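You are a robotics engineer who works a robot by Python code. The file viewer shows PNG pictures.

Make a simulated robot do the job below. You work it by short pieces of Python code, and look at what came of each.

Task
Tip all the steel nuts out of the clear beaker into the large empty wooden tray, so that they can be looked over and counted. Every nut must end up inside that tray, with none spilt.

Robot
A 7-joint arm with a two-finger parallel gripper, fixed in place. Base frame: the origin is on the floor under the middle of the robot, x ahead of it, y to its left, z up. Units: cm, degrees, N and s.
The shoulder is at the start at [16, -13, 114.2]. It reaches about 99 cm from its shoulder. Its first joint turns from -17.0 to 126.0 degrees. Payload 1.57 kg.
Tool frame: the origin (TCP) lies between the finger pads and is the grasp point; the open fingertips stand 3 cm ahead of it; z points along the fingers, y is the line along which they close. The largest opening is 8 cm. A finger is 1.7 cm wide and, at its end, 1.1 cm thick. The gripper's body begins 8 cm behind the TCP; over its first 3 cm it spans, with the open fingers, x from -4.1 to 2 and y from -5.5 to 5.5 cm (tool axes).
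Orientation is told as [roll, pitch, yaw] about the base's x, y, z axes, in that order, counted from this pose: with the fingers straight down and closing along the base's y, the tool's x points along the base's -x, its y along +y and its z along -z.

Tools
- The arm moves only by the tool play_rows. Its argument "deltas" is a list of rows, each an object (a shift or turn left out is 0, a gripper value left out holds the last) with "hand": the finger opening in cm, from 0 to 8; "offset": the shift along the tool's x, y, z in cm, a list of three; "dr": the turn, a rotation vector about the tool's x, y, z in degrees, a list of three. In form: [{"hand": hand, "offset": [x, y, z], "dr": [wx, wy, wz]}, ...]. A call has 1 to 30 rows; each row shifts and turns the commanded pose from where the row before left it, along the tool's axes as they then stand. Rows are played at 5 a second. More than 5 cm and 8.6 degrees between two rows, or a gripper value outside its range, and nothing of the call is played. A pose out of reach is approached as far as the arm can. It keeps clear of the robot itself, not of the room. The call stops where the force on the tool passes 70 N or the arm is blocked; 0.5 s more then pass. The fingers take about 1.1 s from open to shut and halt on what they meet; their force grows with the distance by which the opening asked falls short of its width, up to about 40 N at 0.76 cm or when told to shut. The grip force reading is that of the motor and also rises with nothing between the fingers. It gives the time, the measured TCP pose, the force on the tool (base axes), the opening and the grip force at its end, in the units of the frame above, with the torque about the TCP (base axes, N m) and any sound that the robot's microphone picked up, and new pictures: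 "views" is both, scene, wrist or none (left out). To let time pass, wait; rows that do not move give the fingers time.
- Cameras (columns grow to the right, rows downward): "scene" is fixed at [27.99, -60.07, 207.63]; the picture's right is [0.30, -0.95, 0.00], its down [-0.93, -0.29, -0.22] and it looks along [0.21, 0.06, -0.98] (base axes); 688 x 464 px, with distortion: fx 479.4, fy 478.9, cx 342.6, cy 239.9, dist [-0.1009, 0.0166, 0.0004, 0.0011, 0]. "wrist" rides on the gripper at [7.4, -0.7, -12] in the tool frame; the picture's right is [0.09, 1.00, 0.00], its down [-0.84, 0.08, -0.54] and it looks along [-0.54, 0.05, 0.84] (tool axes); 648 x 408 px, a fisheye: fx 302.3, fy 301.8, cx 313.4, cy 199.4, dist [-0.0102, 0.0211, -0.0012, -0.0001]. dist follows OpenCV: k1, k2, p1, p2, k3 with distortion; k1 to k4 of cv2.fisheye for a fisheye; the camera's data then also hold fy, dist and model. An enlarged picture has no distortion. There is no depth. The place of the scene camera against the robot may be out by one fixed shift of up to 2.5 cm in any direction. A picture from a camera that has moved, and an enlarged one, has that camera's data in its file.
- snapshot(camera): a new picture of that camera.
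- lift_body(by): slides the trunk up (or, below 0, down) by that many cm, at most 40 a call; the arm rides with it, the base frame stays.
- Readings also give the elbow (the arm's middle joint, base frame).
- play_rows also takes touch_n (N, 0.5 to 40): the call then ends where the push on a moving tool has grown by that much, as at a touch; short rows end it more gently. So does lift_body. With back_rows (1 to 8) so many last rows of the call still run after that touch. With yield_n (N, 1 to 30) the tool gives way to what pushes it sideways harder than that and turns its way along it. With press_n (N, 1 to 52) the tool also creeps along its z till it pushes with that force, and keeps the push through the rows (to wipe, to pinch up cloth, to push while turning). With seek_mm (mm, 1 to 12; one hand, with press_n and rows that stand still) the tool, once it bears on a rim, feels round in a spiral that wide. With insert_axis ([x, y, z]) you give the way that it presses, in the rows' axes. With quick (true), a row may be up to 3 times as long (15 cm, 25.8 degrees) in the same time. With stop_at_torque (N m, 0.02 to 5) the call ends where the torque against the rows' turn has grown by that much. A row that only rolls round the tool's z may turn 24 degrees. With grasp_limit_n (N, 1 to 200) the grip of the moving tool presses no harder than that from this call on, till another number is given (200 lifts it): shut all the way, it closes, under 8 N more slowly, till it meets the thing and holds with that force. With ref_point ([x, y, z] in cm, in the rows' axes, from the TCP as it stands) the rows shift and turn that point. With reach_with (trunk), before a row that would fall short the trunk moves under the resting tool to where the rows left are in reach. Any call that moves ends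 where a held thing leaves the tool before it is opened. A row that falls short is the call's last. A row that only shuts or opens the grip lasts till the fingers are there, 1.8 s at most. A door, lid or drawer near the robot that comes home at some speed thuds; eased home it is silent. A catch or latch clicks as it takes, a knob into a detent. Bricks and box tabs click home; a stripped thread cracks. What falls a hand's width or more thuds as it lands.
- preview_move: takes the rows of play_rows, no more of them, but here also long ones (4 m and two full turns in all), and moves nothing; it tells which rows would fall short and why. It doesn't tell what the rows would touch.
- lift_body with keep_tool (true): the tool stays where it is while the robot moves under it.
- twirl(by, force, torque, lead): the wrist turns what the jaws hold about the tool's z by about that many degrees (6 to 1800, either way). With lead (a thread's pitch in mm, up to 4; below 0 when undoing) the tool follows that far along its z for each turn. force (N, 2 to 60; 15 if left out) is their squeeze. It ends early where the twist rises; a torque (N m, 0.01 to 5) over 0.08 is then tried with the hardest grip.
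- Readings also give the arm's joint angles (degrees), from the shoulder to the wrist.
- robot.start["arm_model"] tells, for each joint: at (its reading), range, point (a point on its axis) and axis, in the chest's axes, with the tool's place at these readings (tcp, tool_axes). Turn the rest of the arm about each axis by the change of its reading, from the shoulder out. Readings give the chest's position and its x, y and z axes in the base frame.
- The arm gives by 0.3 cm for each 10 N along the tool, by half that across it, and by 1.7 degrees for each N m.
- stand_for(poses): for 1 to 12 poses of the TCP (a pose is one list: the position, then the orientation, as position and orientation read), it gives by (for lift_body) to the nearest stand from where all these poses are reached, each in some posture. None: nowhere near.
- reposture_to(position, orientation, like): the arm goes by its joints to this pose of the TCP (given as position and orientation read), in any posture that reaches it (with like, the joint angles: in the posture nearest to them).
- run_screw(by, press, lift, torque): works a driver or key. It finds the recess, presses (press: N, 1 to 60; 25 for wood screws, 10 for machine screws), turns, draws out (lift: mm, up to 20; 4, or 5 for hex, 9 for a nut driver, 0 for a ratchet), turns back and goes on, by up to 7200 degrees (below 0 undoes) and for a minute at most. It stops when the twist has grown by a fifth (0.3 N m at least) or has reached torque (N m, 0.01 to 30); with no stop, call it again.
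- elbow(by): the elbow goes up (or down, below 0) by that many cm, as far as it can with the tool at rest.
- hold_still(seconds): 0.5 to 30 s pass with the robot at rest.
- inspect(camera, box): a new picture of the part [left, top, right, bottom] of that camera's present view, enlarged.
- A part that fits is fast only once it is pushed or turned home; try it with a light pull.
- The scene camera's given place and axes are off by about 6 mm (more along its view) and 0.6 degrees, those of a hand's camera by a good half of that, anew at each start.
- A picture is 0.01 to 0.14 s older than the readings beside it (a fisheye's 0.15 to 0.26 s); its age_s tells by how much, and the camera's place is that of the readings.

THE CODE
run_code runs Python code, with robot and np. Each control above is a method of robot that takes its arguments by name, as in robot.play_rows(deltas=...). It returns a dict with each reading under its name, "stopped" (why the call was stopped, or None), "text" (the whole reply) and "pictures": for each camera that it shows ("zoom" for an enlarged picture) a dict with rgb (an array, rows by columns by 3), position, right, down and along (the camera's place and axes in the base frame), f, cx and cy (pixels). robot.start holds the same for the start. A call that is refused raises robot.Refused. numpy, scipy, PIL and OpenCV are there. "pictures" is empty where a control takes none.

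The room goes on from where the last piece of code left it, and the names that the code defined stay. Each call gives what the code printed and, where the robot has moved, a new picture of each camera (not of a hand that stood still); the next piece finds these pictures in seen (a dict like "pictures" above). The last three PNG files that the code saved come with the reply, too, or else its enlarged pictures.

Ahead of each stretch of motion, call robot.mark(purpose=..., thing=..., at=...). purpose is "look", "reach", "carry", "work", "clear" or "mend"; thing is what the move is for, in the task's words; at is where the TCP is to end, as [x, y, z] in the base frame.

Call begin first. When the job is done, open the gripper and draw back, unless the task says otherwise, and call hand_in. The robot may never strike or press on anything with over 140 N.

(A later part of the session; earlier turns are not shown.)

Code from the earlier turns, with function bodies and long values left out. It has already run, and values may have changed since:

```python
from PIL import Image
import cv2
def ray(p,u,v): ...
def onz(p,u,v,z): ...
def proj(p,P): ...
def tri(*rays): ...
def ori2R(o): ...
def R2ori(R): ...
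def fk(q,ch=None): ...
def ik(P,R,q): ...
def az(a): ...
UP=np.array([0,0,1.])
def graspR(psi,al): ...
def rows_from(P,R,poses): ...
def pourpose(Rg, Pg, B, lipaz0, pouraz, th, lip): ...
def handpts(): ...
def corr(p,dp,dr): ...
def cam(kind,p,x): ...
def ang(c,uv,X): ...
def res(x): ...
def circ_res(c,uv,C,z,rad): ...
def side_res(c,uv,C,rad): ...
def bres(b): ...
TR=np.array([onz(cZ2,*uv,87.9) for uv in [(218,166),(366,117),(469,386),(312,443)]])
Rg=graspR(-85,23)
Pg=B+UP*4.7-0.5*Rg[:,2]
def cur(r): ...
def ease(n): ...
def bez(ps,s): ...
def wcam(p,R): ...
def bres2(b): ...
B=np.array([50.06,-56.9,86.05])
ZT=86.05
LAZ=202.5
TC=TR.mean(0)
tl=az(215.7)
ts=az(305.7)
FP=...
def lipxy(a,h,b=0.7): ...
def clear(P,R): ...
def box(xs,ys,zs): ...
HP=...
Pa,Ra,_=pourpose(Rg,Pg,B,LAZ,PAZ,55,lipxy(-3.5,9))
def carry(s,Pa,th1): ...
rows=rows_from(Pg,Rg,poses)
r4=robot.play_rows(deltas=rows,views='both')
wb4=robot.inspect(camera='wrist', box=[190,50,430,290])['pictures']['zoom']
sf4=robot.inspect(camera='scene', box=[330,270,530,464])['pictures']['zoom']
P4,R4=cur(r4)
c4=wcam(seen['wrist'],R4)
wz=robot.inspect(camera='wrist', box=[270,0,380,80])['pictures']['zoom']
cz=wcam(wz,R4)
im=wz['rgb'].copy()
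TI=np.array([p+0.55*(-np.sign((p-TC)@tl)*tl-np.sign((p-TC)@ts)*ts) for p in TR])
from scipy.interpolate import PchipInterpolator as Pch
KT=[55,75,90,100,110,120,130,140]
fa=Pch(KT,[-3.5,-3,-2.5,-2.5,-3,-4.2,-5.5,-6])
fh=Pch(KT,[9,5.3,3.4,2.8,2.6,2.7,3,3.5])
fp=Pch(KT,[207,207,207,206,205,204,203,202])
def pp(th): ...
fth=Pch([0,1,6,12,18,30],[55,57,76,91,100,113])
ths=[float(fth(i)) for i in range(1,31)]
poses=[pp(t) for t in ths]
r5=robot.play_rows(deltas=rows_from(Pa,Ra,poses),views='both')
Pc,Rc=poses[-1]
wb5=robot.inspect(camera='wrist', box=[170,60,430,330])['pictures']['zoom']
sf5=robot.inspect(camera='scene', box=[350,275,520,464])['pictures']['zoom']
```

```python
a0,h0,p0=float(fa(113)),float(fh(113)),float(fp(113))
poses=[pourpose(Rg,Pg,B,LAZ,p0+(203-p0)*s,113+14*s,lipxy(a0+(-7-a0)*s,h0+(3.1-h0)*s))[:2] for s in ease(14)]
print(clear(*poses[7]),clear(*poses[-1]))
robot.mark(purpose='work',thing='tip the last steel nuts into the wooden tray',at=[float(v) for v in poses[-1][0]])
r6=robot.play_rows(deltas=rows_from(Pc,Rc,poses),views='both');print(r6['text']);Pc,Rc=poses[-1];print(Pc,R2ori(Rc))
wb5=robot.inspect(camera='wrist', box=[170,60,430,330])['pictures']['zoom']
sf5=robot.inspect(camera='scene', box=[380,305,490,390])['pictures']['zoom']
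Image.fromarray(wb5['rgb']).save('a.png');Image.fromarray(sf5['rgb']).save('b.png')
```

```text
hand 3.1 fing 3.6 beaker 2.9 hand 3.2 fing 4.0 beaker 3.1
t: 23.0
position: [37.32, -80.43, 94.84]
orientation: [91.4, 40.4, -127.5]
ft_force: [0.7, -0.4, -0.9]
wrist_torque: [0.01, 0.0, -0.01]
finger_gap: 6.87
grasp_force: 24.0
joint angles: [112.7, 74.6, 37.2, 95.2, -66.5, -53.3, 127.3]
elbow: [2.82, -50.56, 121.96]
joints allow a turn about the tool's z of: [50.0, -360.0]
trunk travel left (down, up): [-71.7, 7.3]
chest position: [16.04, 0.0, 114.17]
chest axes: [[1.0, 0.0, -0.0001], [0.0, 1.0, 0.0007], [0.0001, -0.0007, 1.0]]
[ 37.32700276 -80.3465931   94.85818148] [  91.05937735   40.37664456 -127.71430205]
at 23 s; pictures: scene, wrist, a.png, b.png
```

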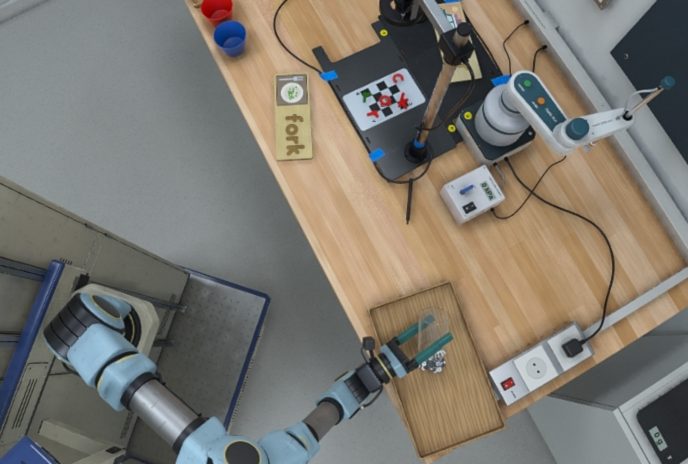

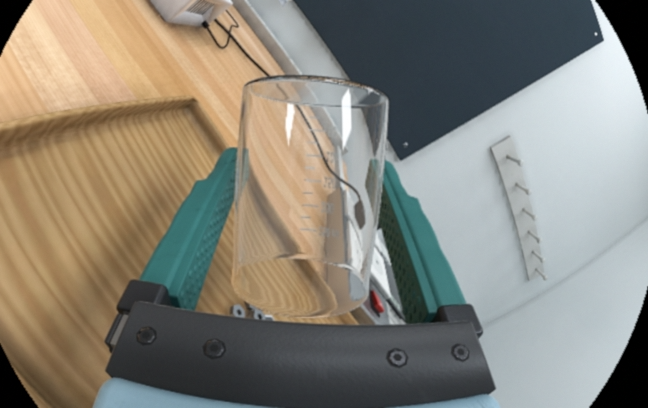

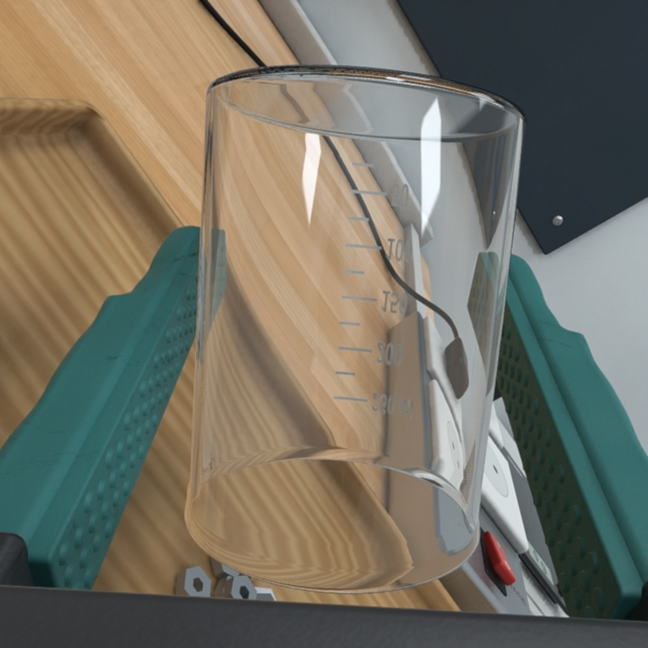

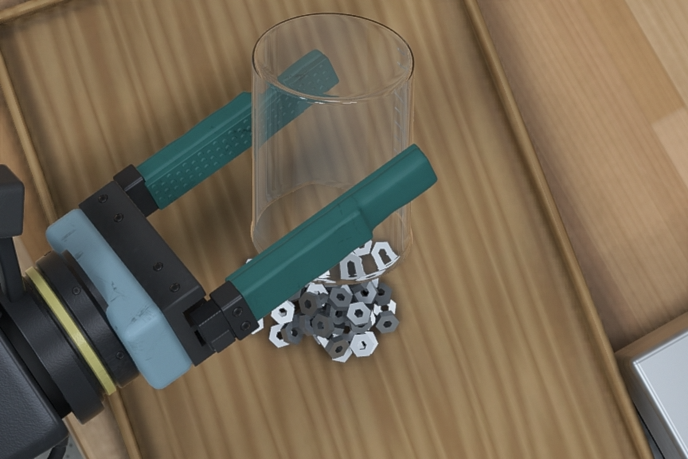

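```python
N=28
Pe=Pg+UP*0.8
poses=[]
for i in range(1,N+1):
    s=i/N;s=s*s*(3-2*s)
    u=min(1,i/24);u=u*u*(3-2*u)
    R=pourpose(Rg,Pg,B,LAZ,203+(LAZ-203)*u,127*(1-u),np.zeros(3))[1]
    poses.append((bez([Pc,Pc+np.array([3,3,5.]),Pg+UP*10,Pe],s),R))
rows=rows_from(Pc,Rc,poses)
for P,R in poses[::3]: print(P.round(1),clear(P,R))
pv=robot.preview_move(deltas=rows)['text'];print(pv,max(np.linalg.norm(r['dr']) for r in rows))
ok=all((FP@R.T+P)[:,2].min()-ZT>3.4 and (HP@R.T+P)[(HP@R.T+P)@[1,-1,0]>94.5][:,2].min()-ZT>3 for P,R in poses)
if 'every row' in pv and ok:
    robot.mark(purpose='carry',thing='empty clear beaker',at=[float(v) for v in Pg])
    r7=robot.play_rows(deltas=rows);print(r7['text'])
    if r7['stopped'] is None:
        r8=robot.play_rows(deltas=rows_from(Pe,Rg,[(Pg+UP*h,Rg) for h in (.5,.25,.1,0,-.1,-.2)]),touch_n=2.5,views='both');print(r8['text'])
```

```text
[ 37.4 -80.3  94.9] hand 3.3 fing 4.1 beaker 3.2
[ 37.9 -79.7  95.7] hand 4.4 fing 4.6 beaker 4.2
[ 39.2 -77.8  96.9] hand 6.7 fing 5.7 beaker 6.4
[ 41.2 -74.1  98.1] hand 9.5 fing 6.6 beaker 7.5
[ 43.9 -69.1  98.6] hand 11.0 fing 7.3 beaker 6.8
[ 46.5 -63.8  98.2] hand 11.6 fing 7.7 beaker 6.1
[ 48.5 -59.6  96.7] hand 8.4 fing 7.5 beaker 5.0
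[ 49.6 -57.2  94.6] hand 9.8 fing 6.4 beaker 3.5
[ 50.  -56.5  92.6] hand 7.8 fing 4.6 beaker 1.7
[ 50.  -56.4  91.7] hand 7.0 fing 3.7 beaker 0.8
every row is in reach 7.9191874327866945
t: 28.9
position: [50.14, -56.62, 91.72]
orientation: [0.8, -66.7, -85.9]
ft_force: [-0.2, 0.1, -0.6]
wrist_torque: [0.04, 0.01, -0.04]
finger_gap: 6.87
grasp_force: 23.5
joint angles: [30.8, 51.6, -5.2, 125.7, 50.7, -61.9, 0.9]
elbow: [45.01, -30.67, 136.14]
joints allow a turn about the tool's z of: [260.0, -240.0]
trunk travel left (down, up): [-71.7, 7.3]
chest position: [16.08, 0.05, 114.16]
chest axes: [[1.0, 0.0, -0.0006], [0.0, 1.0, 0.0003], [0.0006, -0.0003, 1.0]]
t: 31.0
position: [50.09, -56.44, 90.9]
orientation: [0.8, -66.7, -85.9]
ft_force: [0.1, 0.0, 0.0]
wrist_torque: [0.01, 0.03, 0.02]
finger_gap: 6.87
grasp_force: 23.8
joint angles: [30.8, 53.0, -5.1, 125.4, 50.4, -62.5, 1.8]
elbow: [45.33, -30.9, 135.46]
joints allow a turn about the tool's z of: [260.0, -240.0]
trunk travel left (down, up): [-71.8, 7.2]
chest position: [16.08, 0.05, 114.16]
chest axes: [[1.0, 0.0, -0.0005], [0.0, 1.0, 0.0002], [0.0005, -0.0002, 1.0]]
stopped in row 6: the force on the tool changed by as much as was asked; the commanded pose now lies on the row's line, as far along as the tool got
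at 31 s; pictures: scene, wrist
```

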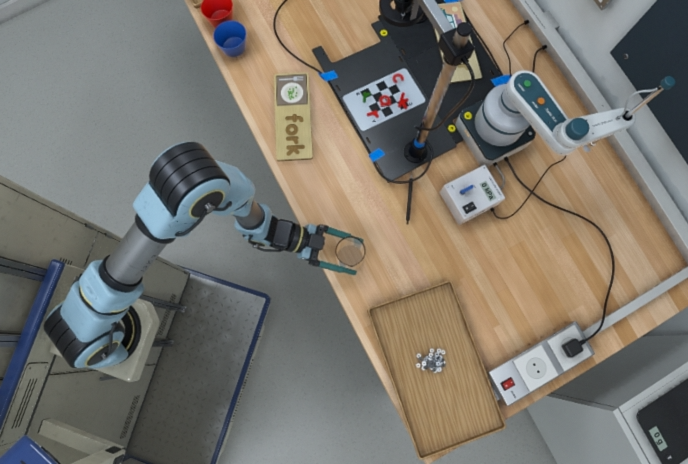

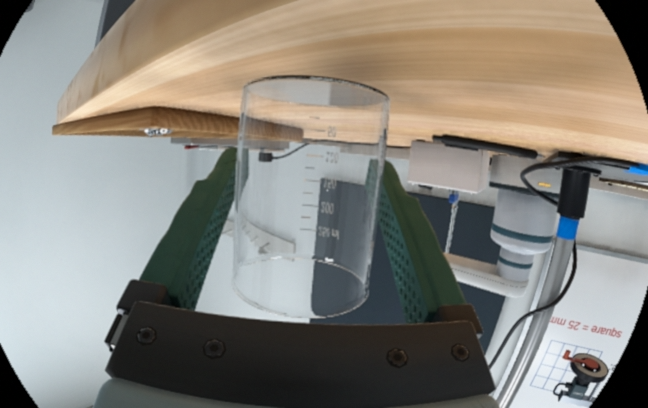

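```python
P,R=cur(r8)
robot.mark(purpose='clear',thing='empty clear beaker',at=[float(v) for v in P-14.5*R[:,2]])
e=np.diff(np.r_[0,ease(8)])
rows=[{'hand':8}]+[{'offset':[0,0,float(-14.5*d)]} for d in e]
r9=robot.play_rows(deltas=rows,views='both');print(r9['text'])
for n,b in zip('abc',([395,335,470,385],[310,215,390,290],[290,235,570,464])):
    Image.fromarray(robot.inspect(camera='scene', box=b)['pictures']['zoom']['rgb']).save(n+'.png')
```

```text
t: 33.4
position: [48.86, -43.15, 96.65]
orientation: [0.8, -66.7, -85.9]
ft_force: [-0.4, 0.0, 0.2]
wrist_torque: [0.01, 0.01, -0.01]
finger_gap: 7.99
grasp_force: 0.1
joint angles: [18.8, 42.1, 1.6, 140.2, 66.5, -68.6, 2.2]
elbow: [44.13, -22.36, 141.6]
joints allow a turn about the tool's z of: [190.0, -180.0]
trunk travel left (down, up): [-71.8, 7.2]
chest position: [16.07, -0.01, 114.32]
chest axes: [[1.0, 0.0, -0.0005], [0.0, 1.0, 0.0], [0.0005, 0.0, 1.0]]
at 33 s; pictures: scene, wrist, a.png, b.png, c.png
```

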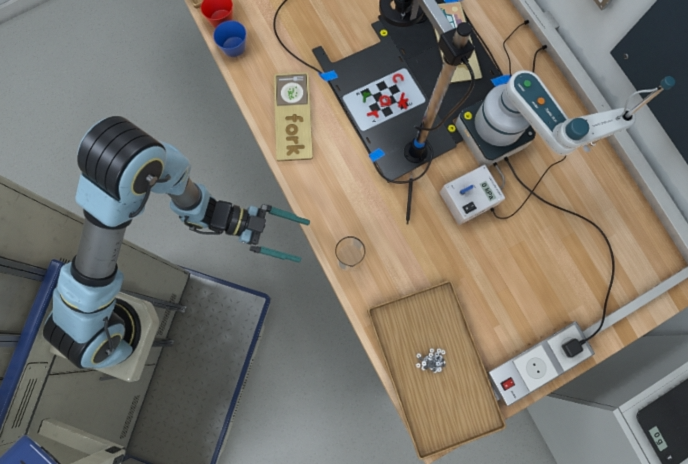

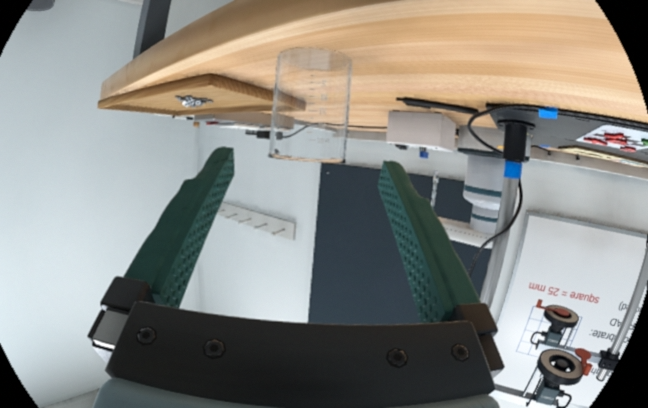

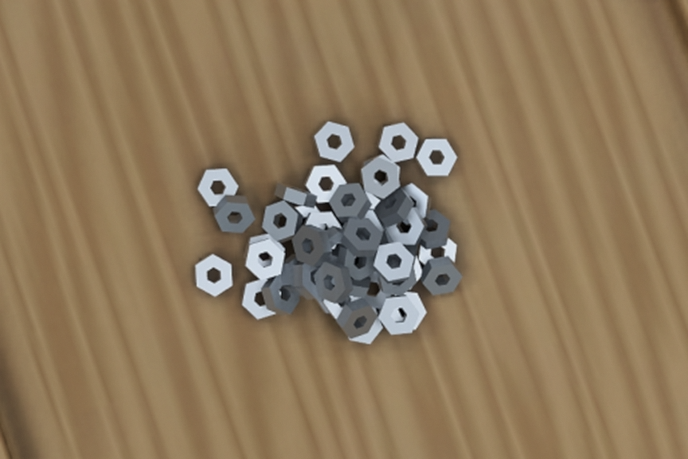

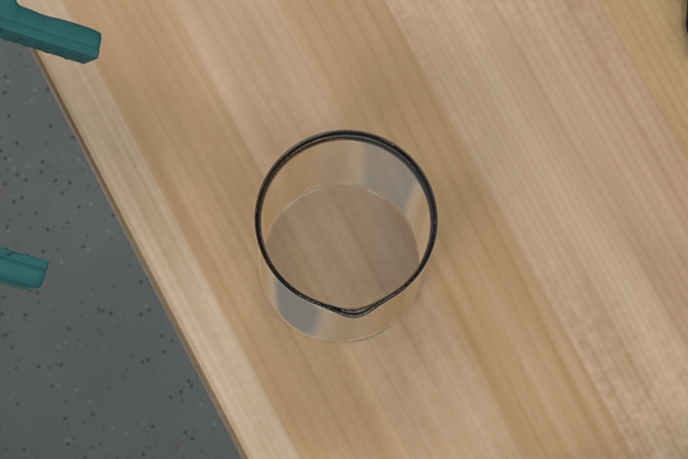

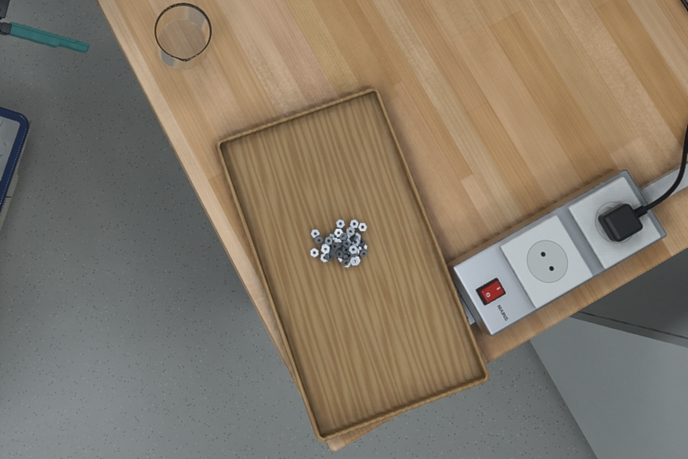

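Request:
hand_in()

```text
Handed in.
```

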